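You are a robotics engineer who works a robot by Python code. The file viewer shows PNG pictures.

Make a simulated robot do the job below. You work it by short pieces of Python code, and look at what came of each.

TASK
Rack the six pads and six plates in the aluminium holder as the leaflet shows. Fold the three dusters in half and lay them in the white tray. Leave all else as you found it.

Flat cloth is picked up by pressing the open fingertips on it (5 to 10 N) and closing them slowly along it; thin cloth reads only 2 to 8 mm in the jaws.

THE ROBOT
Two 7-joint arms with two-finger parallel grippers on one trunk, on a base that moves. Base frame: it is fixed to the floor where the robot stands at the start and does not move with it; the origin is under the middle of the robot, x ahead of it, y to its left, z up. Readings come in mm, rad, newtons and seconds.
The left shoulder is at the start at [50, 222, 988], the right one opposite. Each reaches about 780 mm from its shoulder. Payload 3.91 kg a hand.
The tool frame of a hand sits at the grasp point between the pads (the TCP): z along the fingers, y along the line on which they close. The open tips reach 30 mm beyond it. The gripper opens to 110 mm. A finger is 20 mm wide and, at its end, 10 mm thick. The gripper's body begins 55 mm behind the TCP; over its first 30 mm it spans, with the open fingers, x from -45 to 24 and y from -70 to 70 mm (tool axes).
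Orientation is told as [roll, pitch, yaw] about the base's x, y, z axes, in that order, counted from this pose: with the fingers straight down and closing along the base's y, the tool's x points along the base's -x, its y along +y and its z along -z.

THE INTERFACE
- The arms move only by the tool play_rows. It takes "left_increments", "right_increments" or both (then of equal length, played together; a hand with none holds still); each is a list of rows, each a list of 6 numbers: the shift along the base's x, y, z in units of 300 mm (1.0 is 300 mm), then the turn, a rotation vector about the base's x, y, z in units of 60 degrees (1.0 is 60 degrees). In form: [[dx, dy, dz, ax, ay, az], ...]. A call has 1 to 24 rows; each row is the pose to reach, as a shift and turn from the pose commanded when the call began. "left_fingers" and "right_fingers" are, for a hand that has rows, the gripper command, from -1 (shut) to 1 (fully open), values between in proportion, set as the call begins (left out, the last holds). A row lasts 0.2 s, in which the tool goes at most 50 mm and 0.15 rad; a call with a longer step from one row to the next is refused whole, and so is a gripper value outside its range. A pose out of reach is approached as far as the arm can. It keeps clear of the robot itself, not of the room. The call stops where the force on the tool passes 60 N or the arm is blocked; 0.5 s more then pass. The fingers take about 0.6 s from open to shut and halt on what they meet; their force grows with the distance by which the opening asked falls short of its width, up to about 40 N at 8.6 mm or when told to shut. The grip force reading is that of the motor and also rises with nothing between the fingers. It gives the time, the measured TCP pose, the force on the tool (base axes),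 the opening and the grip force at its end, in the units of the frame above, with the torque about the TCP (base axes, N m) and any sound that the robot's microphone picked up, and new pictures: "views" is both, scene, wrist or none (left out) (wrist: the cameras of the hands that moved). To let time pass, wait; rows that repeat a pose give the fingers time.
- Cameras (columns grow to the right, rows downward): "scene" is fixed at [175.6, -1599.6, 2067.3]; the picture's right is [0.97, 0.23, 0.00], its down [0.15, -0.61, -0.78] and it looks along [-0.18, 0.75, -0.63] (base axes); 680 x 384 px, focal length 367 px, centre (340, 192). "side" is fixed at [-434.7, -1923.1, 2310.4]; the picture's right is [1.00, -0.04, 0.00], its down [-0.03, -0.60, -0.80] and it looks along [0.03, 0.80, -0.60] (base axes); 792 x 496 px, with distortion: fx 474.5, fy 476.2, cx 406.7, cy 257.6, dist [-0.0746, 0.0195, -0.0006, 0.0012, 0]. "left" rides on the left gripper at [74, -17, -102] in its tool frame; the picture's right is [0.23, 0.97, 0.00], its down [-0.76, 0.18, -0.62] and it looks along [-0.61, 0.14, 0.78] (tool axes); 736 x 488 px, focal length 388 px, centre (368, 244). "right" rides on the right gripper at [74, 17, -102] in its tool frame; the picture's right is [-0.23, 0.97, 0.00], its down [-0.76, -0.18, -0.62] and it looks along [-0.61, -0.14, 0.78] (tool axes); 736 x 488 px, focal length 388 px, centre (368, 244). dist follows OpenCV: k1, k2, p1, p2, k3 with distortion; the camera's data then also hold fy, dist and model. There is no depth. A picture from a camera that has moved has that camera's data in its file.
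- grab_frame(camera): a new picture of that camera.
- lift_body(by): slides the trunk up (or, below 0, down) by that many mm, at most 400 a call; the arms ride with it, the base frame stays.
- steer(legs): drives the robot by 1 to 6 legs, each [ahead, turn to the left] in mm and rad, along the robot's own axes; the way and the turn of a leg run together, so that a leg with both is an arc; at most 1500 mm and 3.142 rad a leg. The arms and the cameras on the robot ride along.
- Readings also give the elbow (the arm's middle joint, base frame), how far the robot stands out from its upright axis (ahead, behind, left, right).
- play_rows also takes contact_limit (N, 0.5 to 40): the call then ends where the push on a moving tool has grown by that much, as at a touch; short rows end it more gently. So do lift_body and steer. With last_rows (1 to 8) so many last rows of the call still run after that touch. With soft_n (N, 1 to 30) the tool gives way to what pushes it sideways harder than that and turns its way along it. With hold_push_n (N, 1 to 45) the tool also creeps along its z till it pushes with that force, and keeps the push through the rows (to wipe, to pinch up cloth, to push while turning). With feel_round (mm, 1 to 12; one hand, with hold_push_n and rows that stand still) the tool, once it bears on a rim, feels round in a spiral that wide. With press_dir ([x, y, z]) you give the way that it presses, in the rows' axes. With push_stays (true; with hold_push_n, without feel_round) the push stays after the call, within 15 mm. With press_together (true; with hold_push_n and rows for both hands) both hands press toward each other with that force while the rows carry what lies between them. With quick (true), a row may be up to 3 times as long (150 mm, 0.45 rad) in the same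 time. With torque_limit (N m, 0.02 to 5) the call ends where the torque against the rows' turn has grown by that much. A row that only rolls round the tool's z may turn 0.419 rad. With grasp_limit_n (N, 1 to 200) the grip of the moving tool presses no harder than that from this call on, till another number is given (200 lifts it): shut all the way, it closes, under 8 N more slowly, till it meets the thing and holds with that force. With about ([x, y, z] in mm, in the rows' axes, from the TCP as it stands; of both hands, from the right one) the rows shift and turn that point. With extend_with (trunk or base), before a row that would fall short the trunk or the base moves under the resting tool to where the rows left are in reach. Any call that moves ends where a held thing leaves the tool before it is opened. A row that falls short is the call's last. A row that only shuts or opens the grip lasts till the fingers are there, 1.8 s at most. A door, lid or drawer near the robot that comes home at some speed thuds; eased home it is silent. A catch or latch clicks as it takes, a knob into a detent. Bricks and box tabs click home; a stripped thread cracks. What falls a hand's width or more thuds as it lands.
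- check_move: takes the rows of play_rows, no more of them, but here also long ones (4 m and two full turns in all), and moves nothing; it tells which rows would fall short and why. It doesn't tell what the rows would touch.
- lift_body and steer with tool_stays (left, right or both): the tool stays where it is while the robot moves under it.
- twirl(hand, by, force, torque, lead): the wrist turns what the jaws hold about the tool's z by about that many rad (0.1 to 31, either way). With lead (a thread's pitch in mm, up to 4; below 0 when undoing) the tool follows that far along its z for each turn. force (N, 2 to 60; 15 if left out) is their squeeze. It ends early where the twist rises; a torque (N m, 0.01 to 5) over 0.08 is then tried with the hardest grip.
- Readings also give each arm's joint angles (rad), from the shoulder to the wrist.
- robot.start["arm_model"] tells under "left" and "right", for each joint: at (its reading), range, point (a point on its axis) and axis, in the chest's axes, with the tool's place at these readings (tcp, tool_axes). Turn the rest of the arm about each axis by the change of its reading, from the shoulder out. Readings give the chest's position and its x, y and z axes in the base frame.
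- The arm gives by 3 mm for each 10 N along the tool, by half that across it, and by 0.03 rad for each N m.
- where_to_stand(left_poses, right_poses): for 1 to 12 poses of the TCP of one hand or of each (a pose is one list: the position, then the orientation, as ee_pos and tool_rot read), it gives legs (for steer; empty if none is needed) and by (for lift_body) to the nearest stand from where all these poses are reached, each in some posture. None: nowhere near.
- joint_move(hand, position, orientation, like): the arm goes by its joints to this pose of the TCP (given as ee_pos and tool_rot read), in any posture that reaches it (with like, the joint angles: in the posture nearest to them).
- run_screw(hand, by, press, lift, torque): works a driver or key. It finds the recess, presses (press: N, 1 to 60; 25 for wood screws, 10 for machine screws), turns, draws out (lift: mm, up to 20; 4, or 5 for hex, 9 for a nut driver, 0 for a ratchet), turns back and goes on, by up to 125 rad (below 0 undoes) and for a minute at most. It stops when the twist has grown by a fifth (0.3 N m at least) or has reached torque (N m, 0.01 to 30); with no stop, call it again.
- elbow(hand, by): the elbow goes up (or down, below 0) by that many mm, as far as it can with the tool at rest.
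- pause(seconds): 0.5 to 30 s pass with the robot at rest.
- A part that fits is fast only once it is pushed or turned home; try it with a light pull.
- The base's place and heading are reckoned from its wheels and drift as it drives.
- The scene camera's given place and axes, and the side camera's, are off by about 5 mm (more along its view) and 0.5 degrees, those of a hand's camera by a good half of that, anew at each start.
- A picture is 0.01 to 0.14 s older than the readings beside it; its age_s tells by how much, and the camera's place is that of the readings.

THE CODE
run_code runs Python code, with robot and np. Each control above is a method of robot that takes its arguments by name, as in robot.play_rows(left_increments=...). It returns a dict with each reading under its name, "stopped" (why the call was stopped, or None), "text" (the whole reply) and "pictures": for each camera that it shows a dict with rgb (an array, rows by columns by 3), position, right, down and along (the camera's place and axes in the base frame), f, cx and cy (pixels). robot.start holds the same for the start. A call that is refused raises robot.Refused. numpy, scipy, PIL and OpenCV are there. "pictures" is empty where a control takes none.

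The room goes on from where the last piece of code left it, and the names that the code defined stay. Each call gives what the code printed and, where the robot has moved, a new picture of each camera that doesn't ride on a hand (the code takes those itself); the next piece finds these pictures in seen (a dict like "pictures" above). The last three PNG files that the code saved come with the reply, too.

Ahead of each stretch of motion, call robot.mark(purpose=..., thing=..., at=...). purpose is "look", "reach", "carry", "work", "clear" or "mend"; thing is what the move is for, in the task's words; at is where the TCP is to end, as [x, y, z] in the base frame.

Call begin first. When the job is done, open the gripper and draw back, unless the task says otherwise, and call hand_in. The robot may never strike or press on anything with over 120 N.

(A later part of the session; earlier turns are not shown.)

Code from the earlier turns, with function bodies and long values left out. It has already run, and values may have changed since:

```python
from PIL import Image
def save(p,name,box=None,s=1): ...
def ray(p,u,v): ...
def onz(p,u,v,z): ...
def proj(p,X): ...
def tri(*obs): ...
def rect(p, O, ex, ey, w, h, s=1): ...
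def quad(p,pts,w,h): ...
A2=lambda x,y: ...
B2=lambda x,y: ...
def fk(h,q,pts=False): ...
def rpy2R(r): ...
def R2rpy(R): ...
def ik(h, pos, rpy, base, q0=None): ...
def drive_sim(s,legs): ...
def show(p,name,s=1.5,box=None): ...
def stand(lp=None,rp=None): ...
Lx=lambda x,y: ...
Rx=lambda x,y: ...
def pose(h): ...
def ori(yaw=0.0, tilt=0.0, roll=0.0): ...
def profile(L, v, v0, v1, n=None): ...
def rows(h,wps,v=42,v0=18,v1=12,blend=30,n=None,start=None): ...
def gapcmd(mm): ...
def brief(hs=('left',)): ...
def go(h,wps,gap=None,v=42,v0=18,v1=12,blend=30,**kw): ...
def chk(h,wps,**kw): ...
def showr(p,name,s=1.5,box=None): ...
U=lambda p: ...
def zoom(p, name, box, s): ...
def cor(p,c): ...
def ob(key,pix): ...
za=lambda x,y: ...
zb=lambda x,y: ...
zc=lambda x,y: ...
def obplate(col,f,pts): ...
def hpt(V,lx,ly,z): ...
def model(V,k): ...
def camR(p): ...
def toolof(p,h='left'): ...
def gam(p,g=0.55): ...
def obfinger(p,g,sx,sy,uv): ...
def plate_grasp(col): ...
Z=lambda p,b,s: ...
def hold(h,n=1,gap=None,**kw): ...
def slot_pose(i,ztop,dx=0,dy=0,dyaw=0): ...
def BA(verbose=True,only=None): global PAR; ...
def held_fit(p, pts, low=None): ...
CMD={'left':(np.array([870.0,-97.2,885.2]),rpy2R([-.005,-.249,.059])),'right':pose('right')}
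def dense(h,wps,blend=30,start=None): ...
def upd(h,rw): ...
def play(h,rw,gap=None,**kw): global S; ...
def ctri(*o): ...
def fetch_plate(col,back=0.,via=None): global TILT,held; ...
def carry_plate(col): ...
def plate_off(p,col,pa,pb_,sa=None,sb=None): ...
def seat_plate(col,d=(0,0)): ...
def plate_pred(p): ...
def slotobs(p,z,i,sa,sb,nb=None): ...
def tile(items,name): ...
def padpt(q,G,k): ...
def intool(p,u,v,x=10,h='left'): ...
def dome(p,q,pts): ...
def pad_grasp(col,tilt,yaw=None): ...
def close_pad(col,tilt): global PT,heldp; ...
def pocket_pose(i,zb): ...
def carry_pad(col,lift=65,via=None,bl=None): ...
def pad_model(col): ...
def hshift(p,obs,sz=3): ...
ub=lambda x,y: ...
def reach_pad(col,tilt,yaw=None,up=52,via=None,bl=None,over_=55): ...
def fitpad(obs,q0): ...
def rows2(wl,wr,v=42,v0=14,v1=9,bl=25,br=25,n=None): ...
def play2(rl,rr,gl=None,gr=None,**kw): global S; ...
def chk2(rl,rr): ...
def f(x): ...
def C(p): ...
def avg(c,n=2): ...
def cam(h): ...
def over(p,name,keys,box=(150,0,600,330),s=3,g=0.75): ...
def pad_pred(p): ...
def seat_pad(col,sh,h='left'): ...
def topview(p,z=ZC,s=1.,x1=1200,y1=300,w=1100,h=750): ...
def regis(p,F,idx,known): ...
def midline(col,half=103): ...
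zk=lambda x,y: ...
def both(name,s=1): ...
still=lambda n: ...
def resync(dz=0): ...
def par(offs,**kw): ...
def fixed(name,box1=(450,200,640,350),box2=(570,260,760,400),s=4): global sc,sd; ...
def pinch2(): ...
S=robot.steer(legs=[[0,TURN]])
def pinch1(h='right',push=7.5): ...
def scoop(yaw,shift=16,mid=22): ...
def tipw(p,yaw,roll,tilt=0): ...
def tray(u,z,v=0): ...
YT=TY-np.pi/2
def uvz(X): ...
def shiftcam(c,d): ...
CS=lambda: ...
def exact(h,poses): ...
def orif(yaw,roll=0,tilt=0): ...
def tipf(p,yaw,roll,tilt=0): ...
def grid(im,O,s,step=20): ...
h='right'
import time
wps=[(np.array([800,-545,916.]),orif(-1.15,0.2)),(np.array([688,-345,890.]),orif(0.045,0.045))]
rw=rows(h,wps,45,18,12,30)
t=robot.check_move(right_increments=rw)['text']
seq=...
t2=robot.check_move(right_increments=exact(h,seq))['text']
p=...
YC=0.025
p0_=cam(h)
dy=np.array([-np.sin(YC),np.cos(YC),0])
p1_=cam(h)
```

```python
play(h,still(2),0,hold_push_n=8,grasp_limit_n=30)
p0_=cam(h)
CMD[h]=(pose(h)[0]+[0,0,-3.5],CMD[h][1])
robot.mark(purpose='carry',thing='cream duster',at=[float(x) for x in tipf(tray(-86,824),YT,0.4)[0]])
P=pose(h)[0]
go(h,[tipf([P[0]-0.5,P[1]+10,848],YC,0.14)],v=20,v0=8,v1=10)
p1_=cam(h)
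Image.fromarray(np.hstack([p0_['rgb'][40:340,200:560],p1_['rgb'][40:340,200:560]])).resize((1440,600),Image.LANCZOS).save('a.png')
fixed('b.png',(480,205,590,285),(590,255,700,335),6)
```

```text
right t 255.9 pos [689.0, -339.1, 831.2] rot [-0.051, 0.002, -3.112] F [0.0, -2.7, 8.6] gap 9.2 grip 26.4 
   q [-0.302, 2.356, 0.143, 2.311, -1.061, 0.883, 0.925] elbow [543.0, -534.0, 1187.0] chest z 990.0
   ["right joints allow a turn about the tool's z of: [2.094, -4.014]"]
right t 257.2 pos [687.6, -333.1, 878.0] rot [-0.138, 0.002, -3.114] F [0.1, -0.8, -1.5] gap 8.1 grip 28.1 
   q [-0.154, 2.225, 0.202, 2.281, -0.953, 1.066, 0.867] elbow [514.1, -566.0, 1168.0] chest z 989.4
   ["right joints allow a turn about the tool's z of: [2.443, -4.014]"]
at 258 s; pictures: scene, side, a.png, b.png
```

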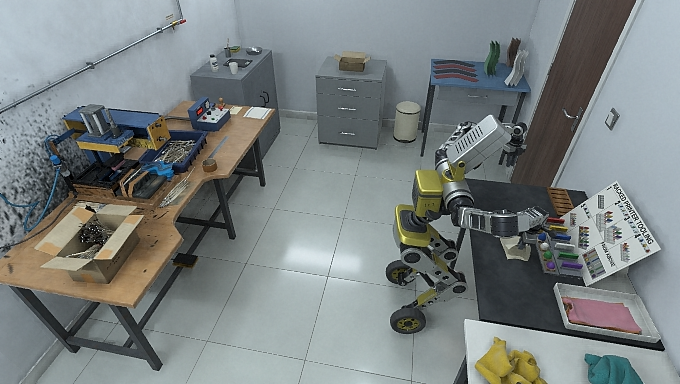

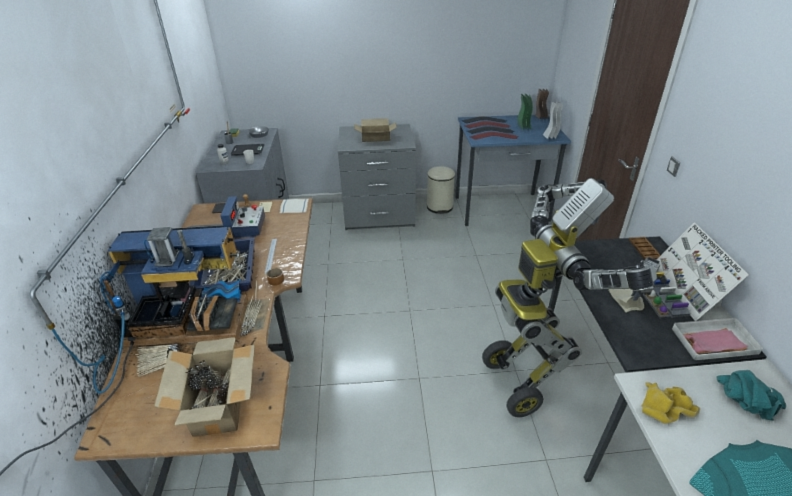

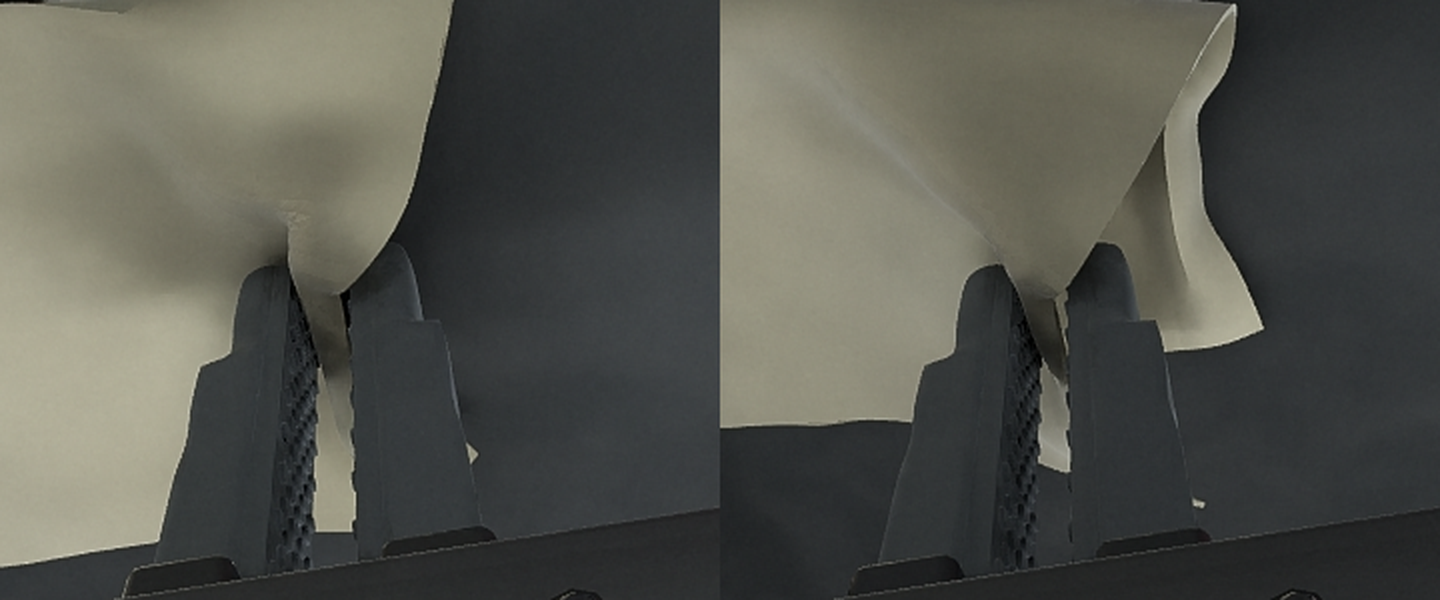

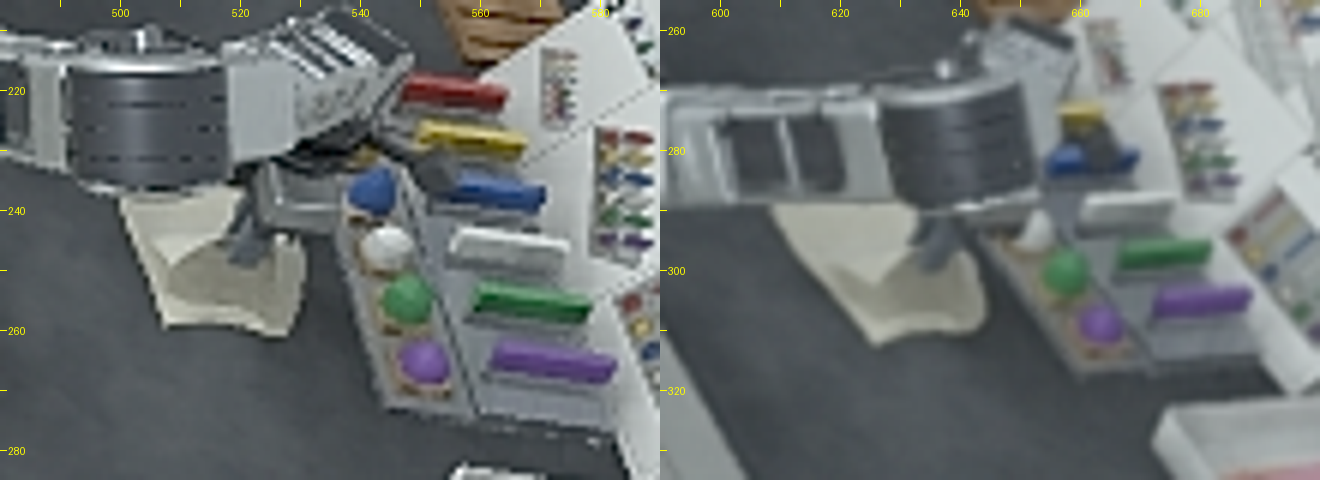

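```python
p=avg(h,2);show(p,'c.png',1.5)
for uv in [(200+(1263-720)/2,40+328/2),(200+(1205-720)/2,40+212/2),(200+(1198-720)/2,40+115/2)]:
    print(onz(C(p),*uv,801.4).round(1))
CMD[h]=(pose(h)[0],CMD[h][1])
robot.mark(purpose='mend',thing='cream duster',at=[692,-343,838])
go(h,[tipf([691,-338,822],YC,0.09),tipf([693,-343,808],YC,0.05)],v=18,v0=8,v1=5)
rw=exact(h,[tipf(x,YC,0.045) for x in ([693,-343,808],[693,-344,809],[692,-348,815],[691,-352,826],[690,-353,832])])
play(h,rw,48,grasp_limit_n=200)
p=avg('right',3); show(p,'a.png',1.5)
grid(rect(C(p),[790,-240,801.4],[0,-1,0],[-1,0,0],170,200,4),[790,-240],4).save('b.png')
```

```text
[ 645.6 -370.5  801.4]
[ 680.3 -358.4  801.4]
[ 703.5 -358.7  801.4]
right t 259.0 pos [693.4, -344.5, 837.3] rot [-0.052, -0.002, -3.114] F [-0.9, -1.6, 0.6] gap 8.1 grip 27.6 
   q [-0.288, 2.288, 0.168, 2.29, -1.079, 0.967, 0.92] elbow [539.0, -549.0, 1174.0] chest z 989.4
   ["right joints allow a turn about the tool's z of: [2.269, -4.014]"]
right t 260.4 pos [690.7, -354.9, 861.7] rot [-0.044, 0.0, -3.114] F [-1.0, -1.3, -3.1] gap 48.1 grip 0.0 
   q [-0.175, 2.262, 0.141, 2.283, -1.03, 1.059, 0.871] elbow [518.0, -559.0, 1175.0] chest z 989.4
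   ["right joints allow a turn about the tool's z of: [2.269, -4.014]"]
at 260 s; pictures: scene, side, c.png, a.png, b.png
```

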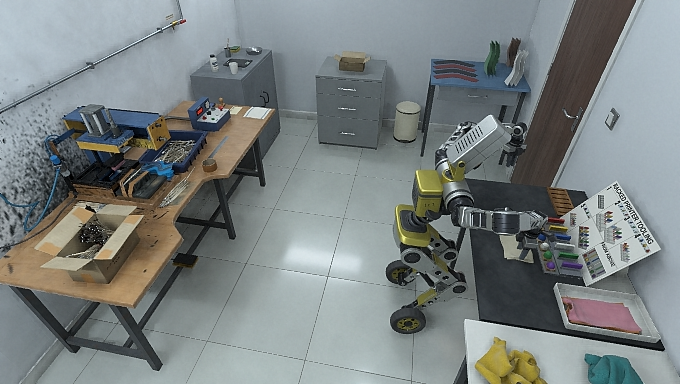

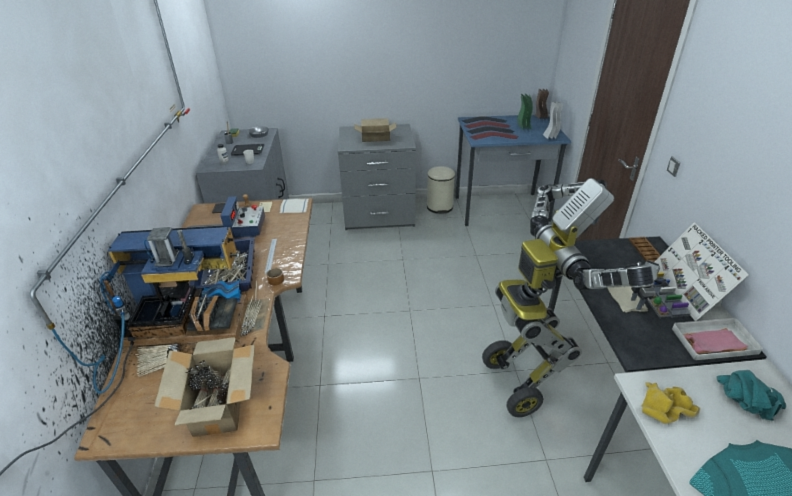

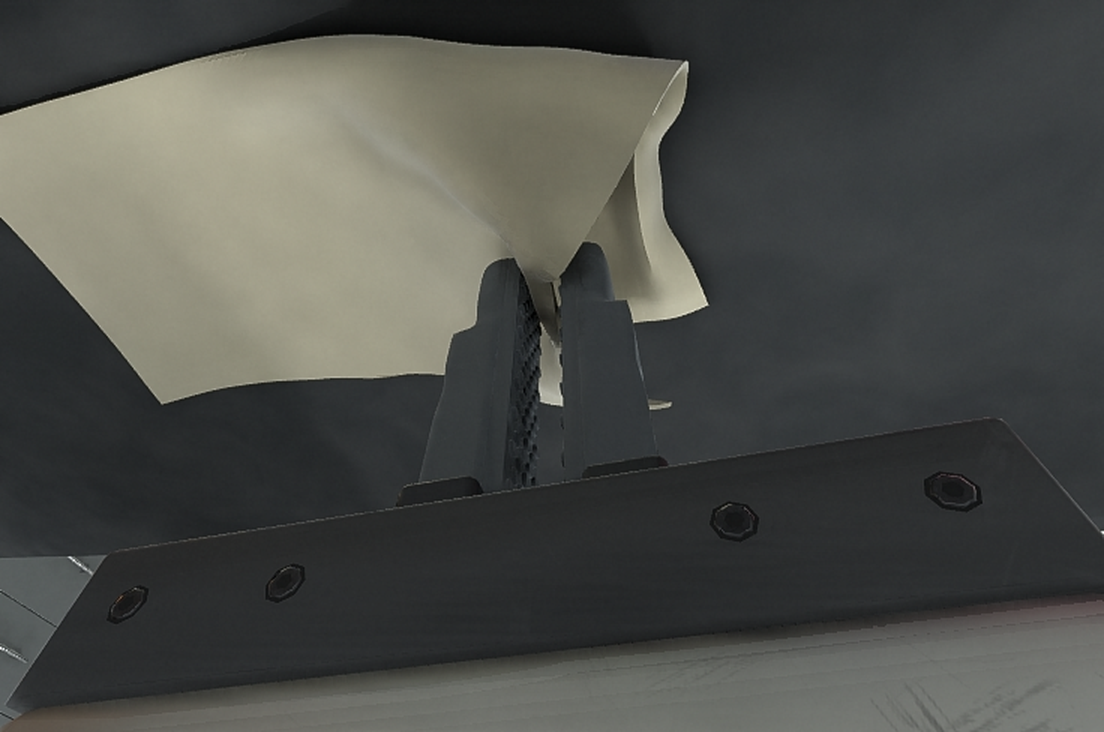

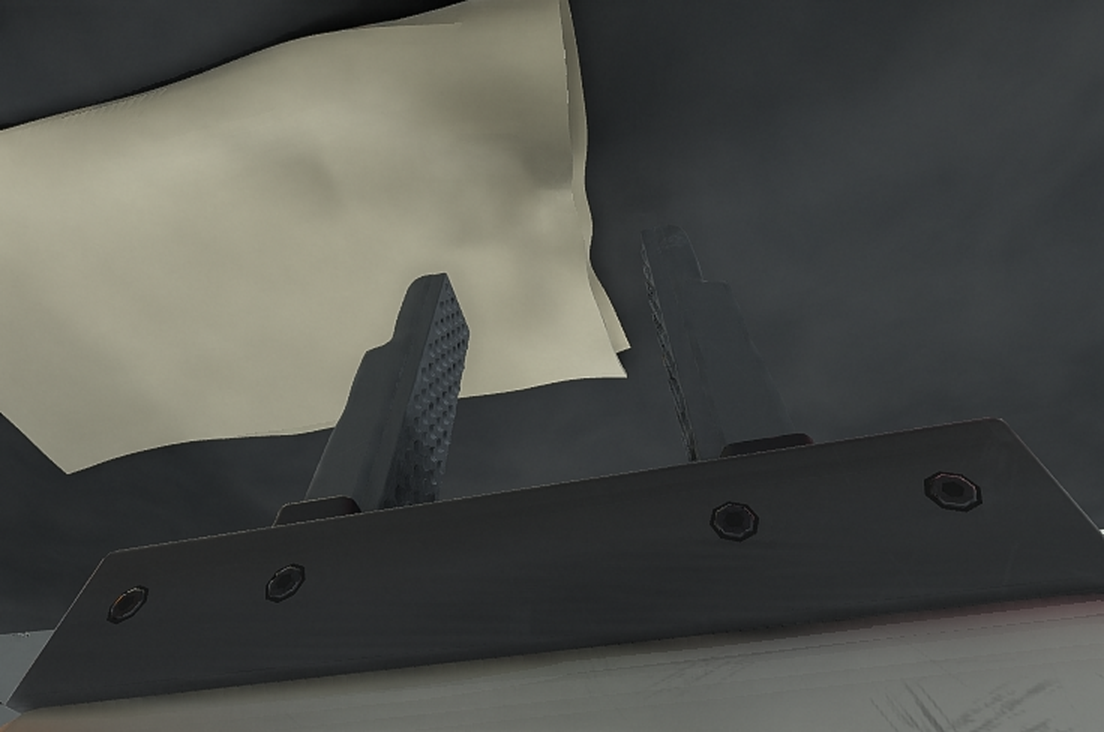

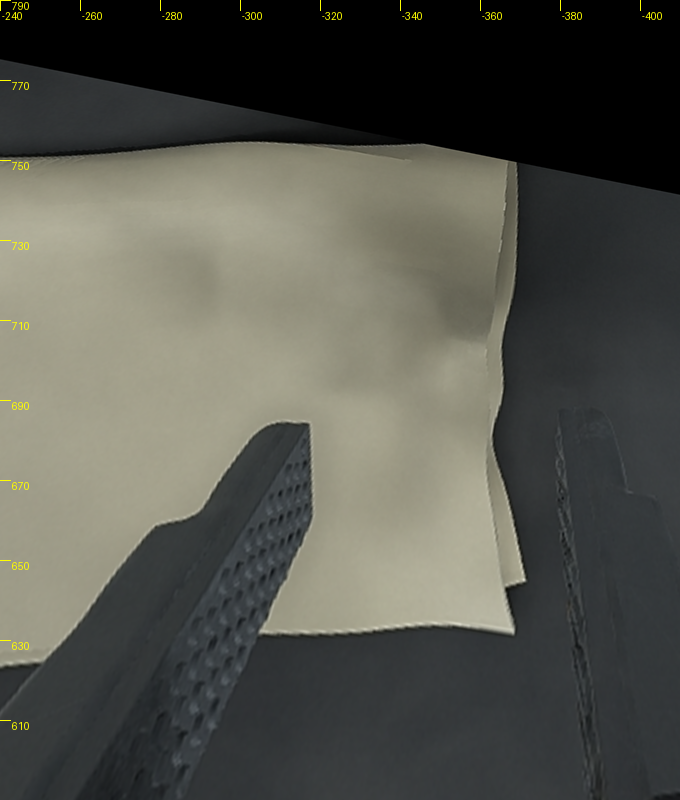

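```python
CMD[h]=(pose(h)[0],CMD[h][1])
go(h,[(np.array([692,-347,834.]),orif(YC,0.045))],v=20,v0=12,v1=6)
play(h,still(3),hold_push_n=8.5)
p0_=cam(h)
play(h,[list(dy*17*k/5/300)+[0,0,0] for k in range(1,6)],30,hold_push_n=8.5)
p1_=cam(h)
Image.fromarray(np.hstack([p0_['rgb'][40:340,200:560],p1_['rgb'][40:340,200:560]])).resize((1440,600),Image.LANCZOS).save('a.png')
show(gam(p1_,0.7),'b.png',5,(290,90,470,280))
```

```text
right t 261.4 pos [691.7, -346.9, 834.0] rot [-0.042, 0.0, -3.114] F [0.0, -1.2, -0.7] gap 48.1 grip 0.1 
   q [-0.29, 2.29, 0.157, 2.299, -1.096, 0.958, 0.929] elbow [539.0, -548.0, 1174.0] chest z 989.4
   ["right joints allow a turn about the tool's z of: [2.269, -4.014]"]
right t 262.2 pos [691.7, -346.6, 831.1] rot [-0.035, 0.002, -3.114] F [-2.1, -1.8, 12.3] gap 48.3 grip 0.0 
   q [-0.304, 2.299, 0.159, 2.3, -1.11, 0.946, 0.941] elbow [542.0, -546.0, 1175.0] chest z 989.7
   ["right joints allow a turn about the tool's z of: [2.269, -4.014]"]
right t 263.7 pos [691.6, -330.4, 831.0] rot [-0.042, 0.002, -3.114] F [-1.2, -5.8, 7.3] gap 29.9 grip 0.1 
   q [-0.354, 2.339, 0.22, 2.3, -1.089, 0.92, 0.983] elbow [552.0, -535.0, 1180.0] chest z 989.5
   ["right joints allow a turn about the tool's z of: [2.094, -4.014]"]
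at 264 s; pictures: scene, side, a.png, b.png
```

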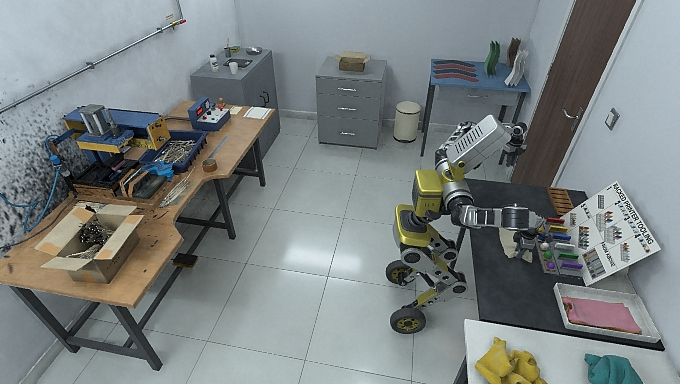

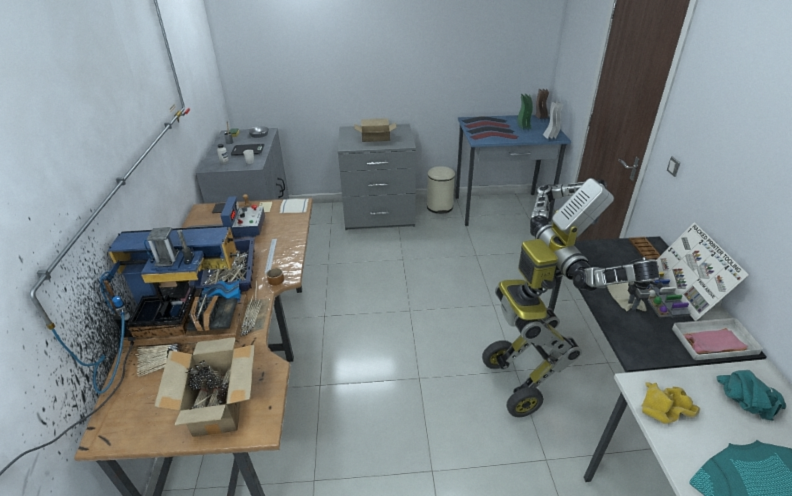

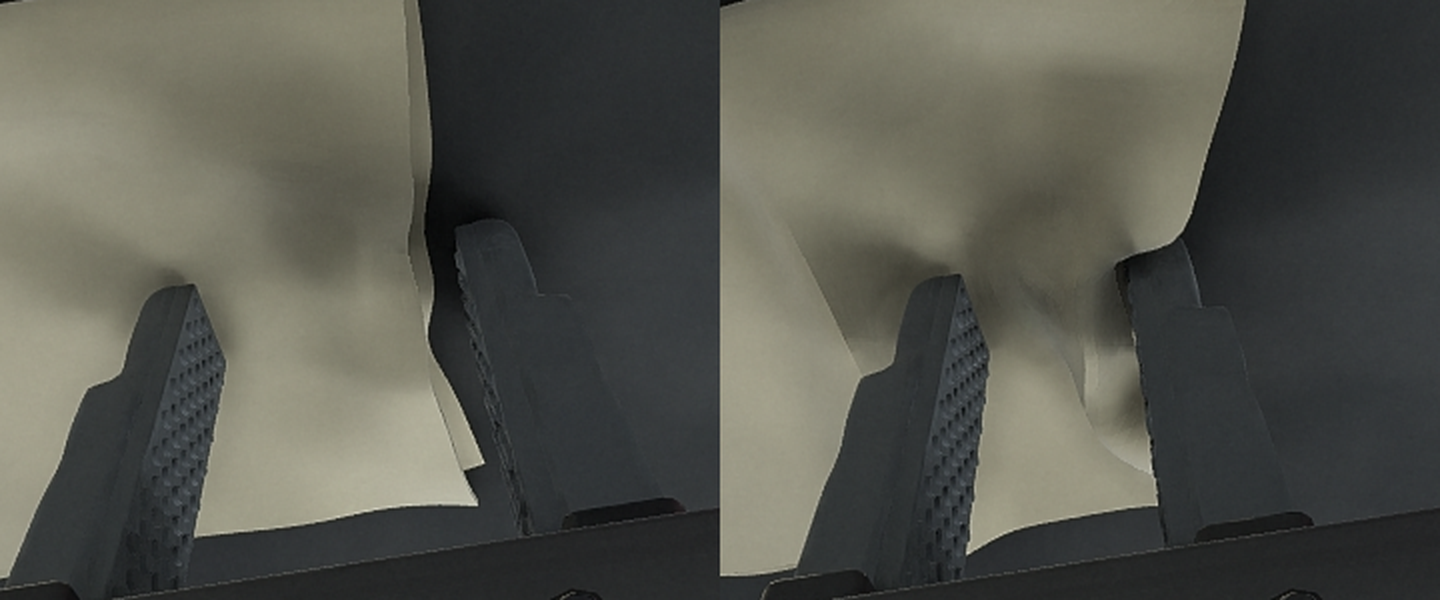

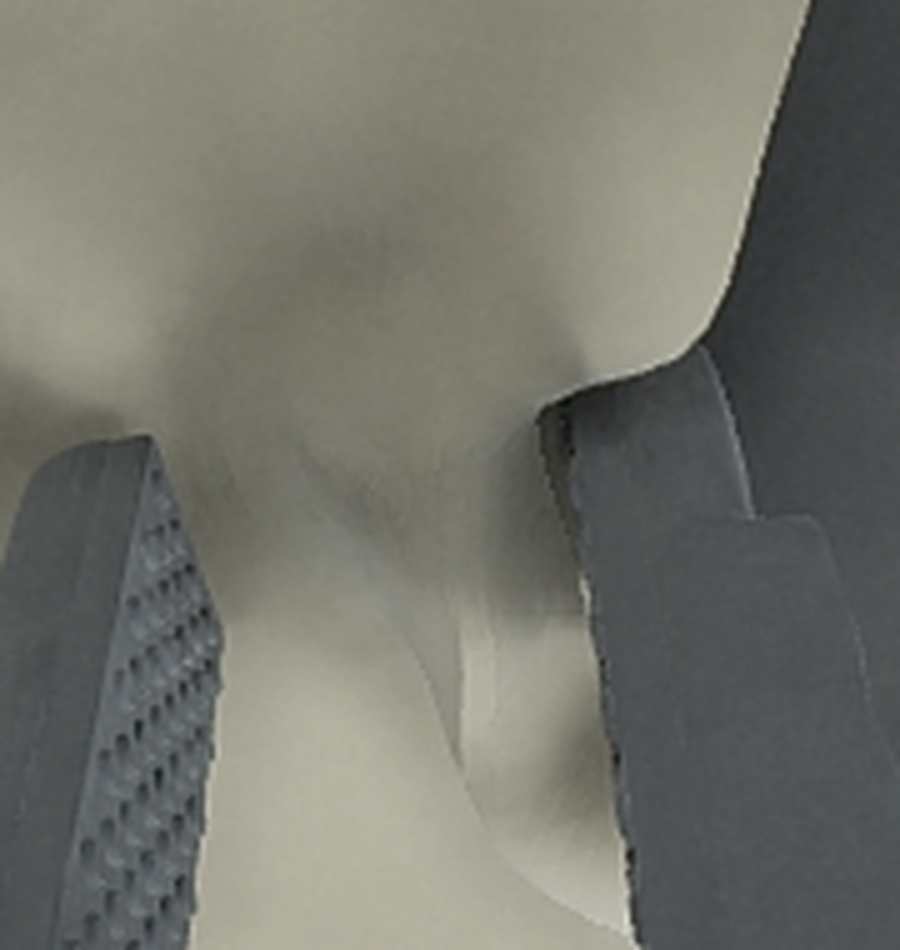

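```python
play(h,still(3),0,hold_push_n=8,grasp_limit_n=200)
p0_=cam(h)
show(gam(p0_,0.7),'b.png',5,(290,90,470,280))
fixed('a.png',(495,225,555,275),(605,275,665,325),10)
```

```text
right t 269.4 pos [691.7, -328.8, 831.4] rot [-0.049, 0.005, -3.115] F [-0.9, -0.5, 8.8] gap 3.5 grip 11.5 
   q [-0.351, 2.337, 0.22, 2.304, -1.089, 0.913, 0.984] elbow [552.0, -535.0, 1180.0] chest z 989.5
   ["right joints allow a turn about the tool's z of: [2.094, -4.014]"]
at 269 s; pictures: scene, side, b.png, a.png
```

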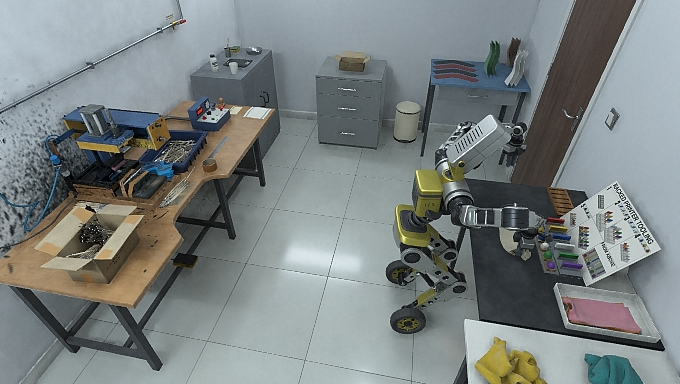

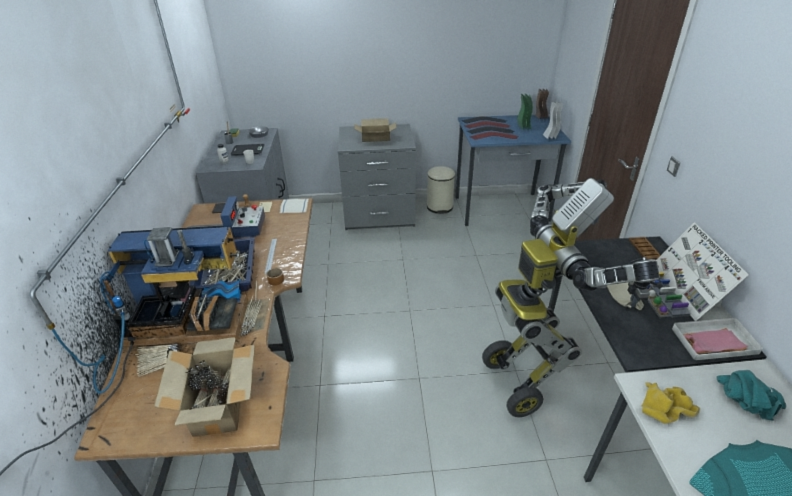

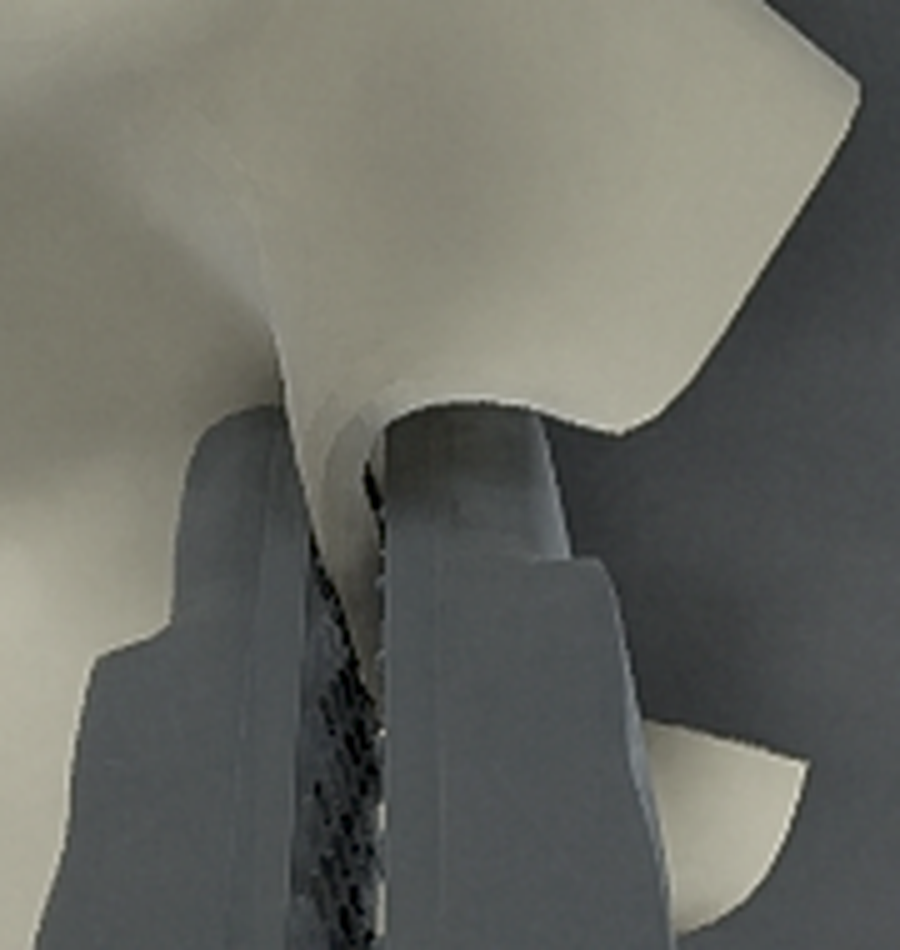

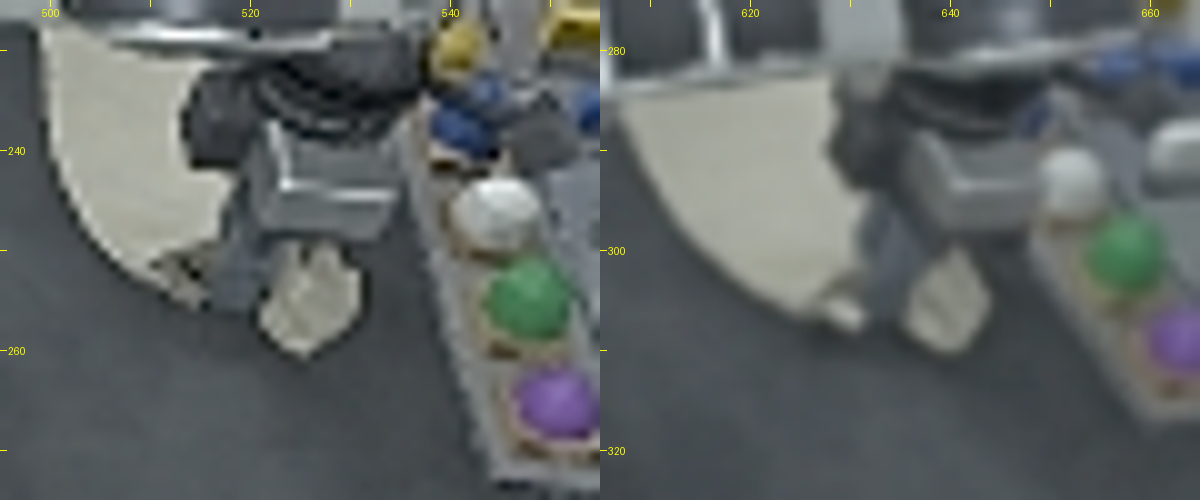

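```python
print([l for l in S['text'].split('\n') if 'right' not in l and 'left' not in l])
CMD[h]=(pose(h)[0]+[0,0,-3.5],CMD[h][1])
robot.mark(purpose='carry',thing='cream duster',at=[float(x) for x in tipf(tray(-86,824),YT,0.4)[0]])
P=pose(h)[0]
go(h,[tipf([P[0]-0.5,P[1]+10,848],YC,0.14)],gap=0,v=18,v0=4,v1=10)
p1_=cam(h); show(p1_,'a.png',1.5)
fixed('b.png',(480,205,590,285),(590,255,700,335),6)
```

```text
['t: 269.4', 'robot x, y, heading: [325.1, -142.9, 0.213]', 'stands out: [500.0, 290.0, 540.0, 510.0]', 'chest position: [321.5, -141.0, 989.5]', 'chest axes: [[0.977, 0.213, 0.0005], [-0.213, 0.977, -0.0005], [-0.0006, 0.0004, 1.0]]', 'stops so far: 1']
right t 270.8 pos [690.7, -323.9, 877.8] rot [-0.14, 0.0, -3.115] F [-0.5, -0.4, -2.1] gap 3.5 grip 11.9 
   q [-0.201, 2.248, 0.246, 2.269, -0.942, 1.049, 0.887] elbow [523.0, -559.0, 1172.0] chest z 989.4
   ["right joints allow a turn about the tool's z of: [2.269, -4.014]"]
at 271 s; pictures: scene, side, a.png, b.png
```

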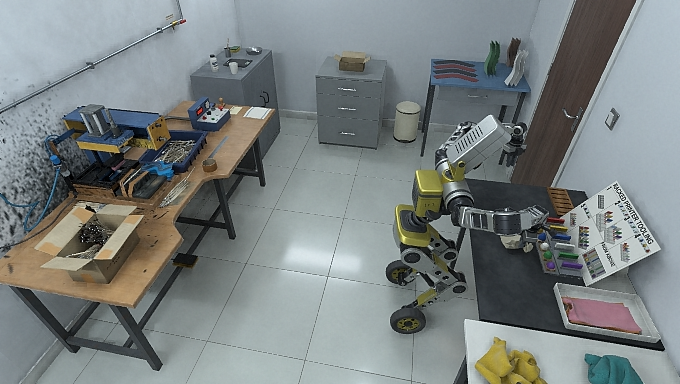

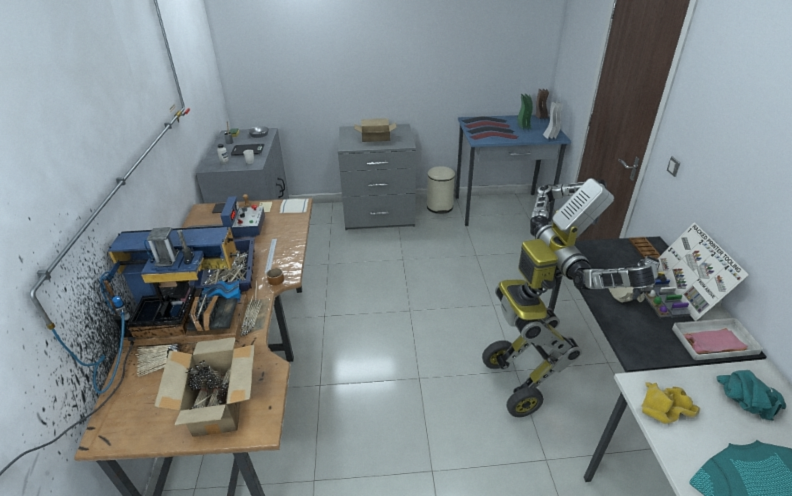

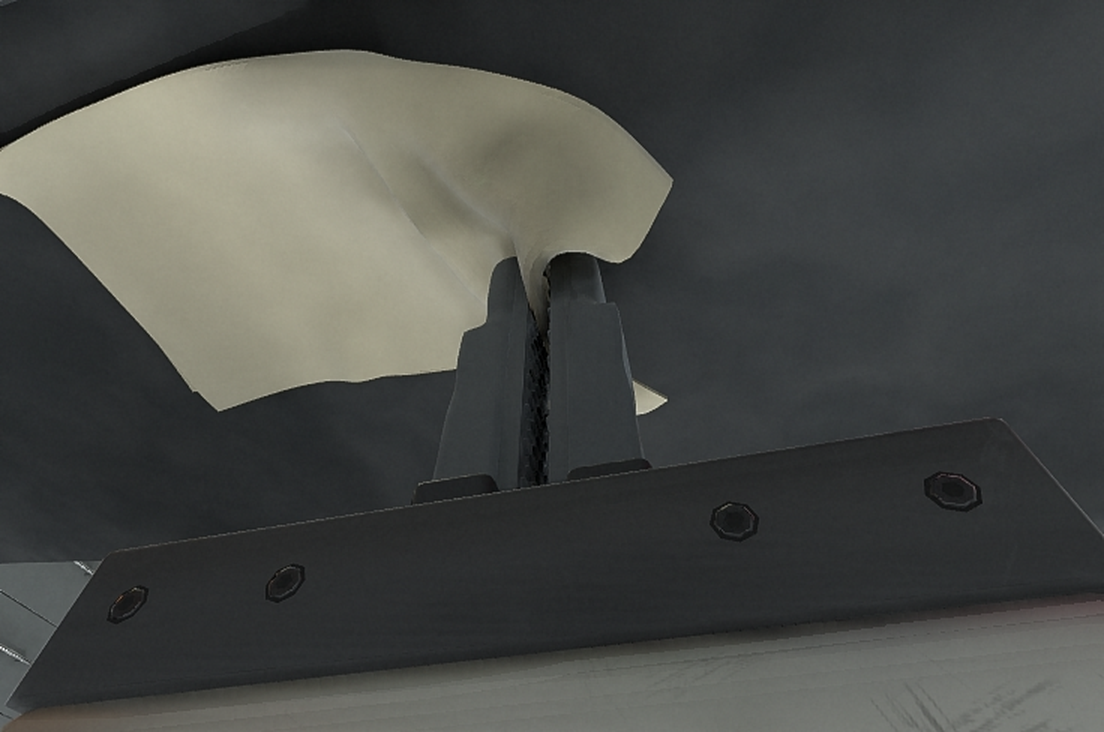

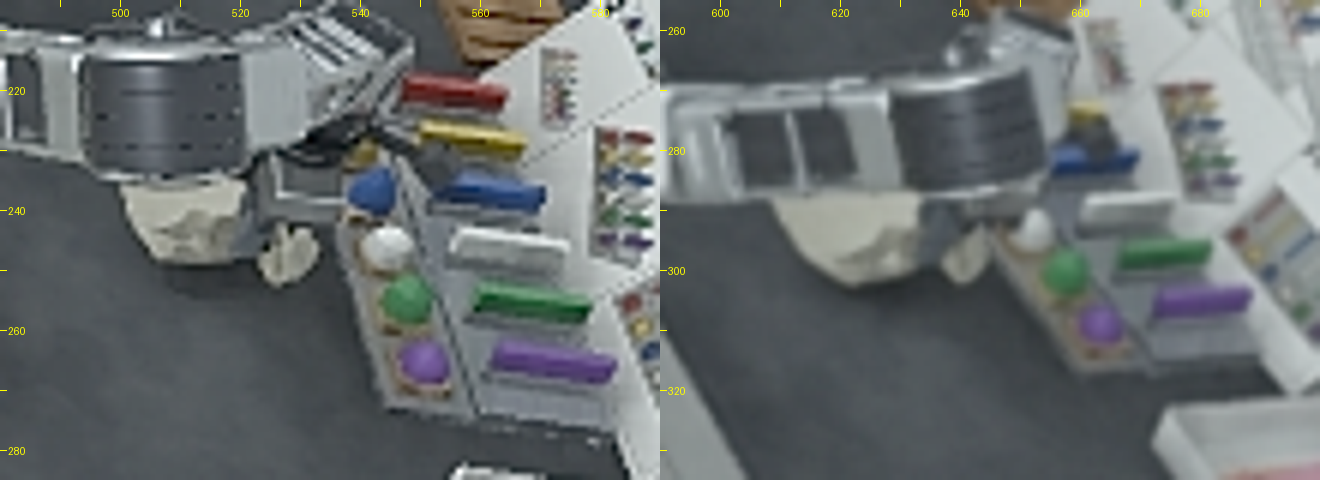

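```python
CMD[h]=(pose(h)[0],CMD[h][1])
wps=[tipf([688,-298,950],YC,0.45),tipf([688,-298,1062],-0.1,0.85),tipf([745,-480,1102],-1.0,1.0),tipf(tray(-60,1098),YT+0.1,1.1),tipf(tray(120,1054),YT,1.15)]
for v in (44,46,47.5):
    rw=rows(h,wps,v,14,6,35);print(v,len(rw))
    if len(rw)<=24: break
t=robot.check_move(right_increments=rw[:24])['text'];print(t[:300])
if len(rw)<=24 and t.startswith('every'):
    play(h,rw)
    time.sleep(1.0)
    fixed('b.png',(545,250,680,355),(662,280,792,385),6)
    p=cam(h); show(p,'a.png',1.5)
```

```text
44 24
every row is in reach
right t 276.0 pos [1065.4, -571.9, 1065.6] rot [-1.152, 0.0, 1.621] F [-3.3, -0.5, 0.4] gap 3.5 grip 11.8 
   q [-0.784, 2.208, 0.6, 0.853, -0.84, 0.511, 1.332] elbow [607.0, -545.0, 1110.0] chest z 990.1
   ["right joints allow a turn about the tool's z of: [2.443, -4.363]"]
at 277 s; pictures: scene, side, b.png, a.png
```

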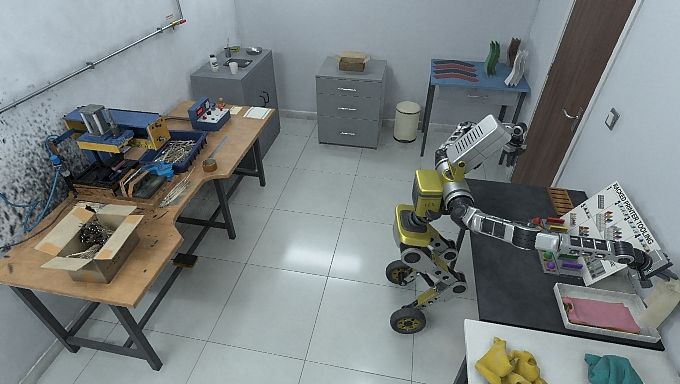

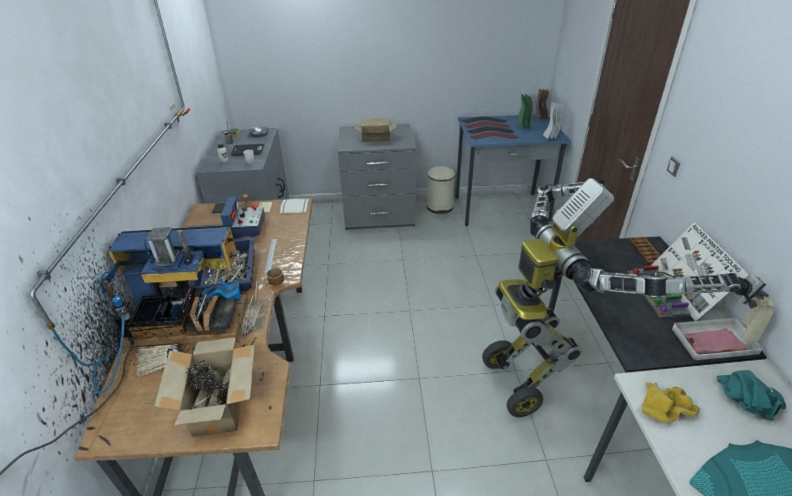

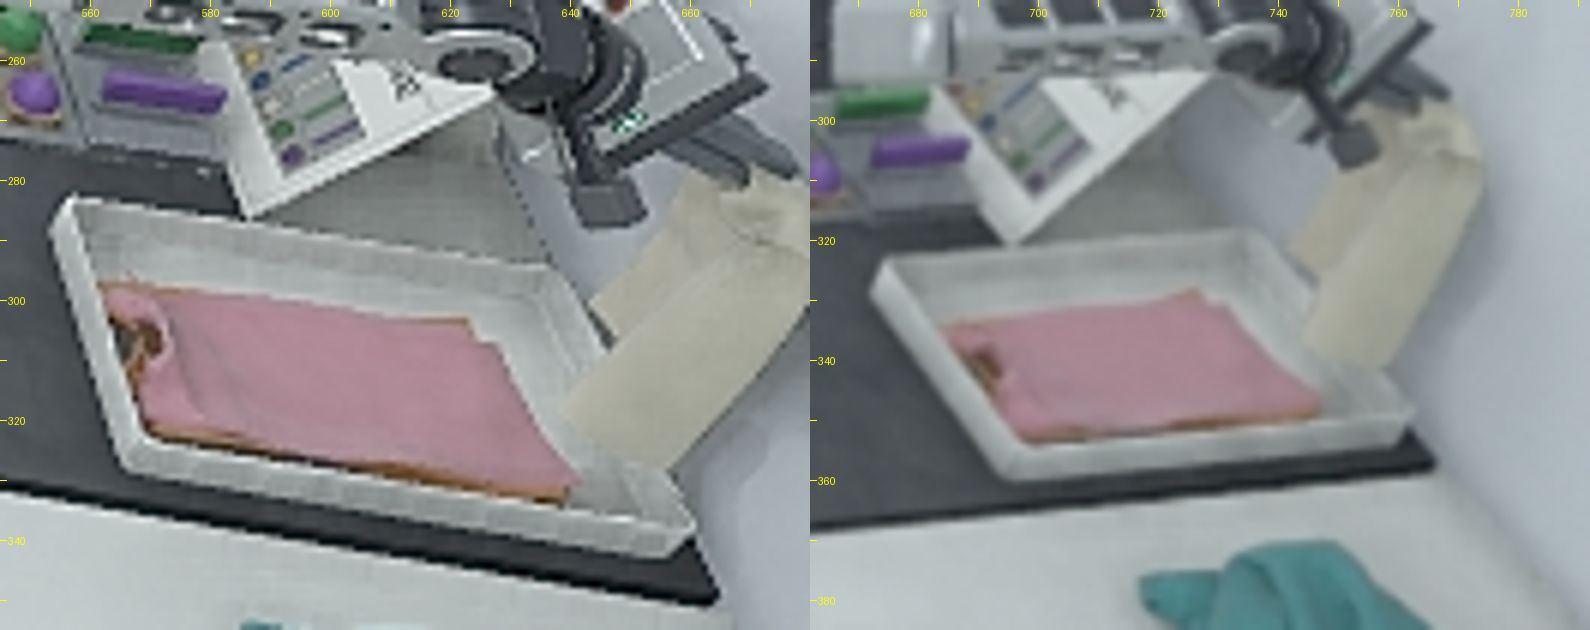

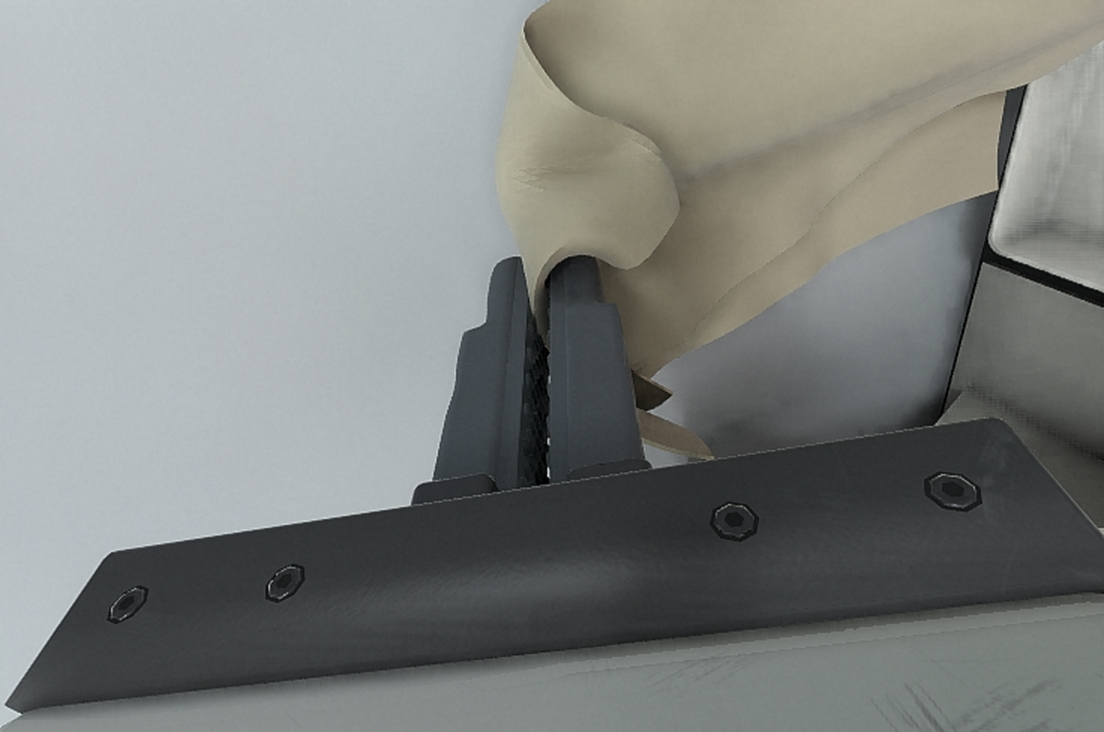

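```python
time.sleep(1.0)
sc,sd=avg('scene',6),avg('side',6)
def con(p,lo,hi):
    q=dict(p);q['rgb']=np.clip((p['rgb'].astype(float)-lo)/(hi-lo)*255,0,255).astype(np.uint8);return q
tile([(con(sc,60,200),(620,270,680,340),11),(con(sd,60,200),(725,288,785,358),11)],'b.png')
p=avg(h,4);show(con(p,40,190),'a.png',3,(330,0,736,330))
```

```text
at 277 s; pictures: b.png, a.png
```

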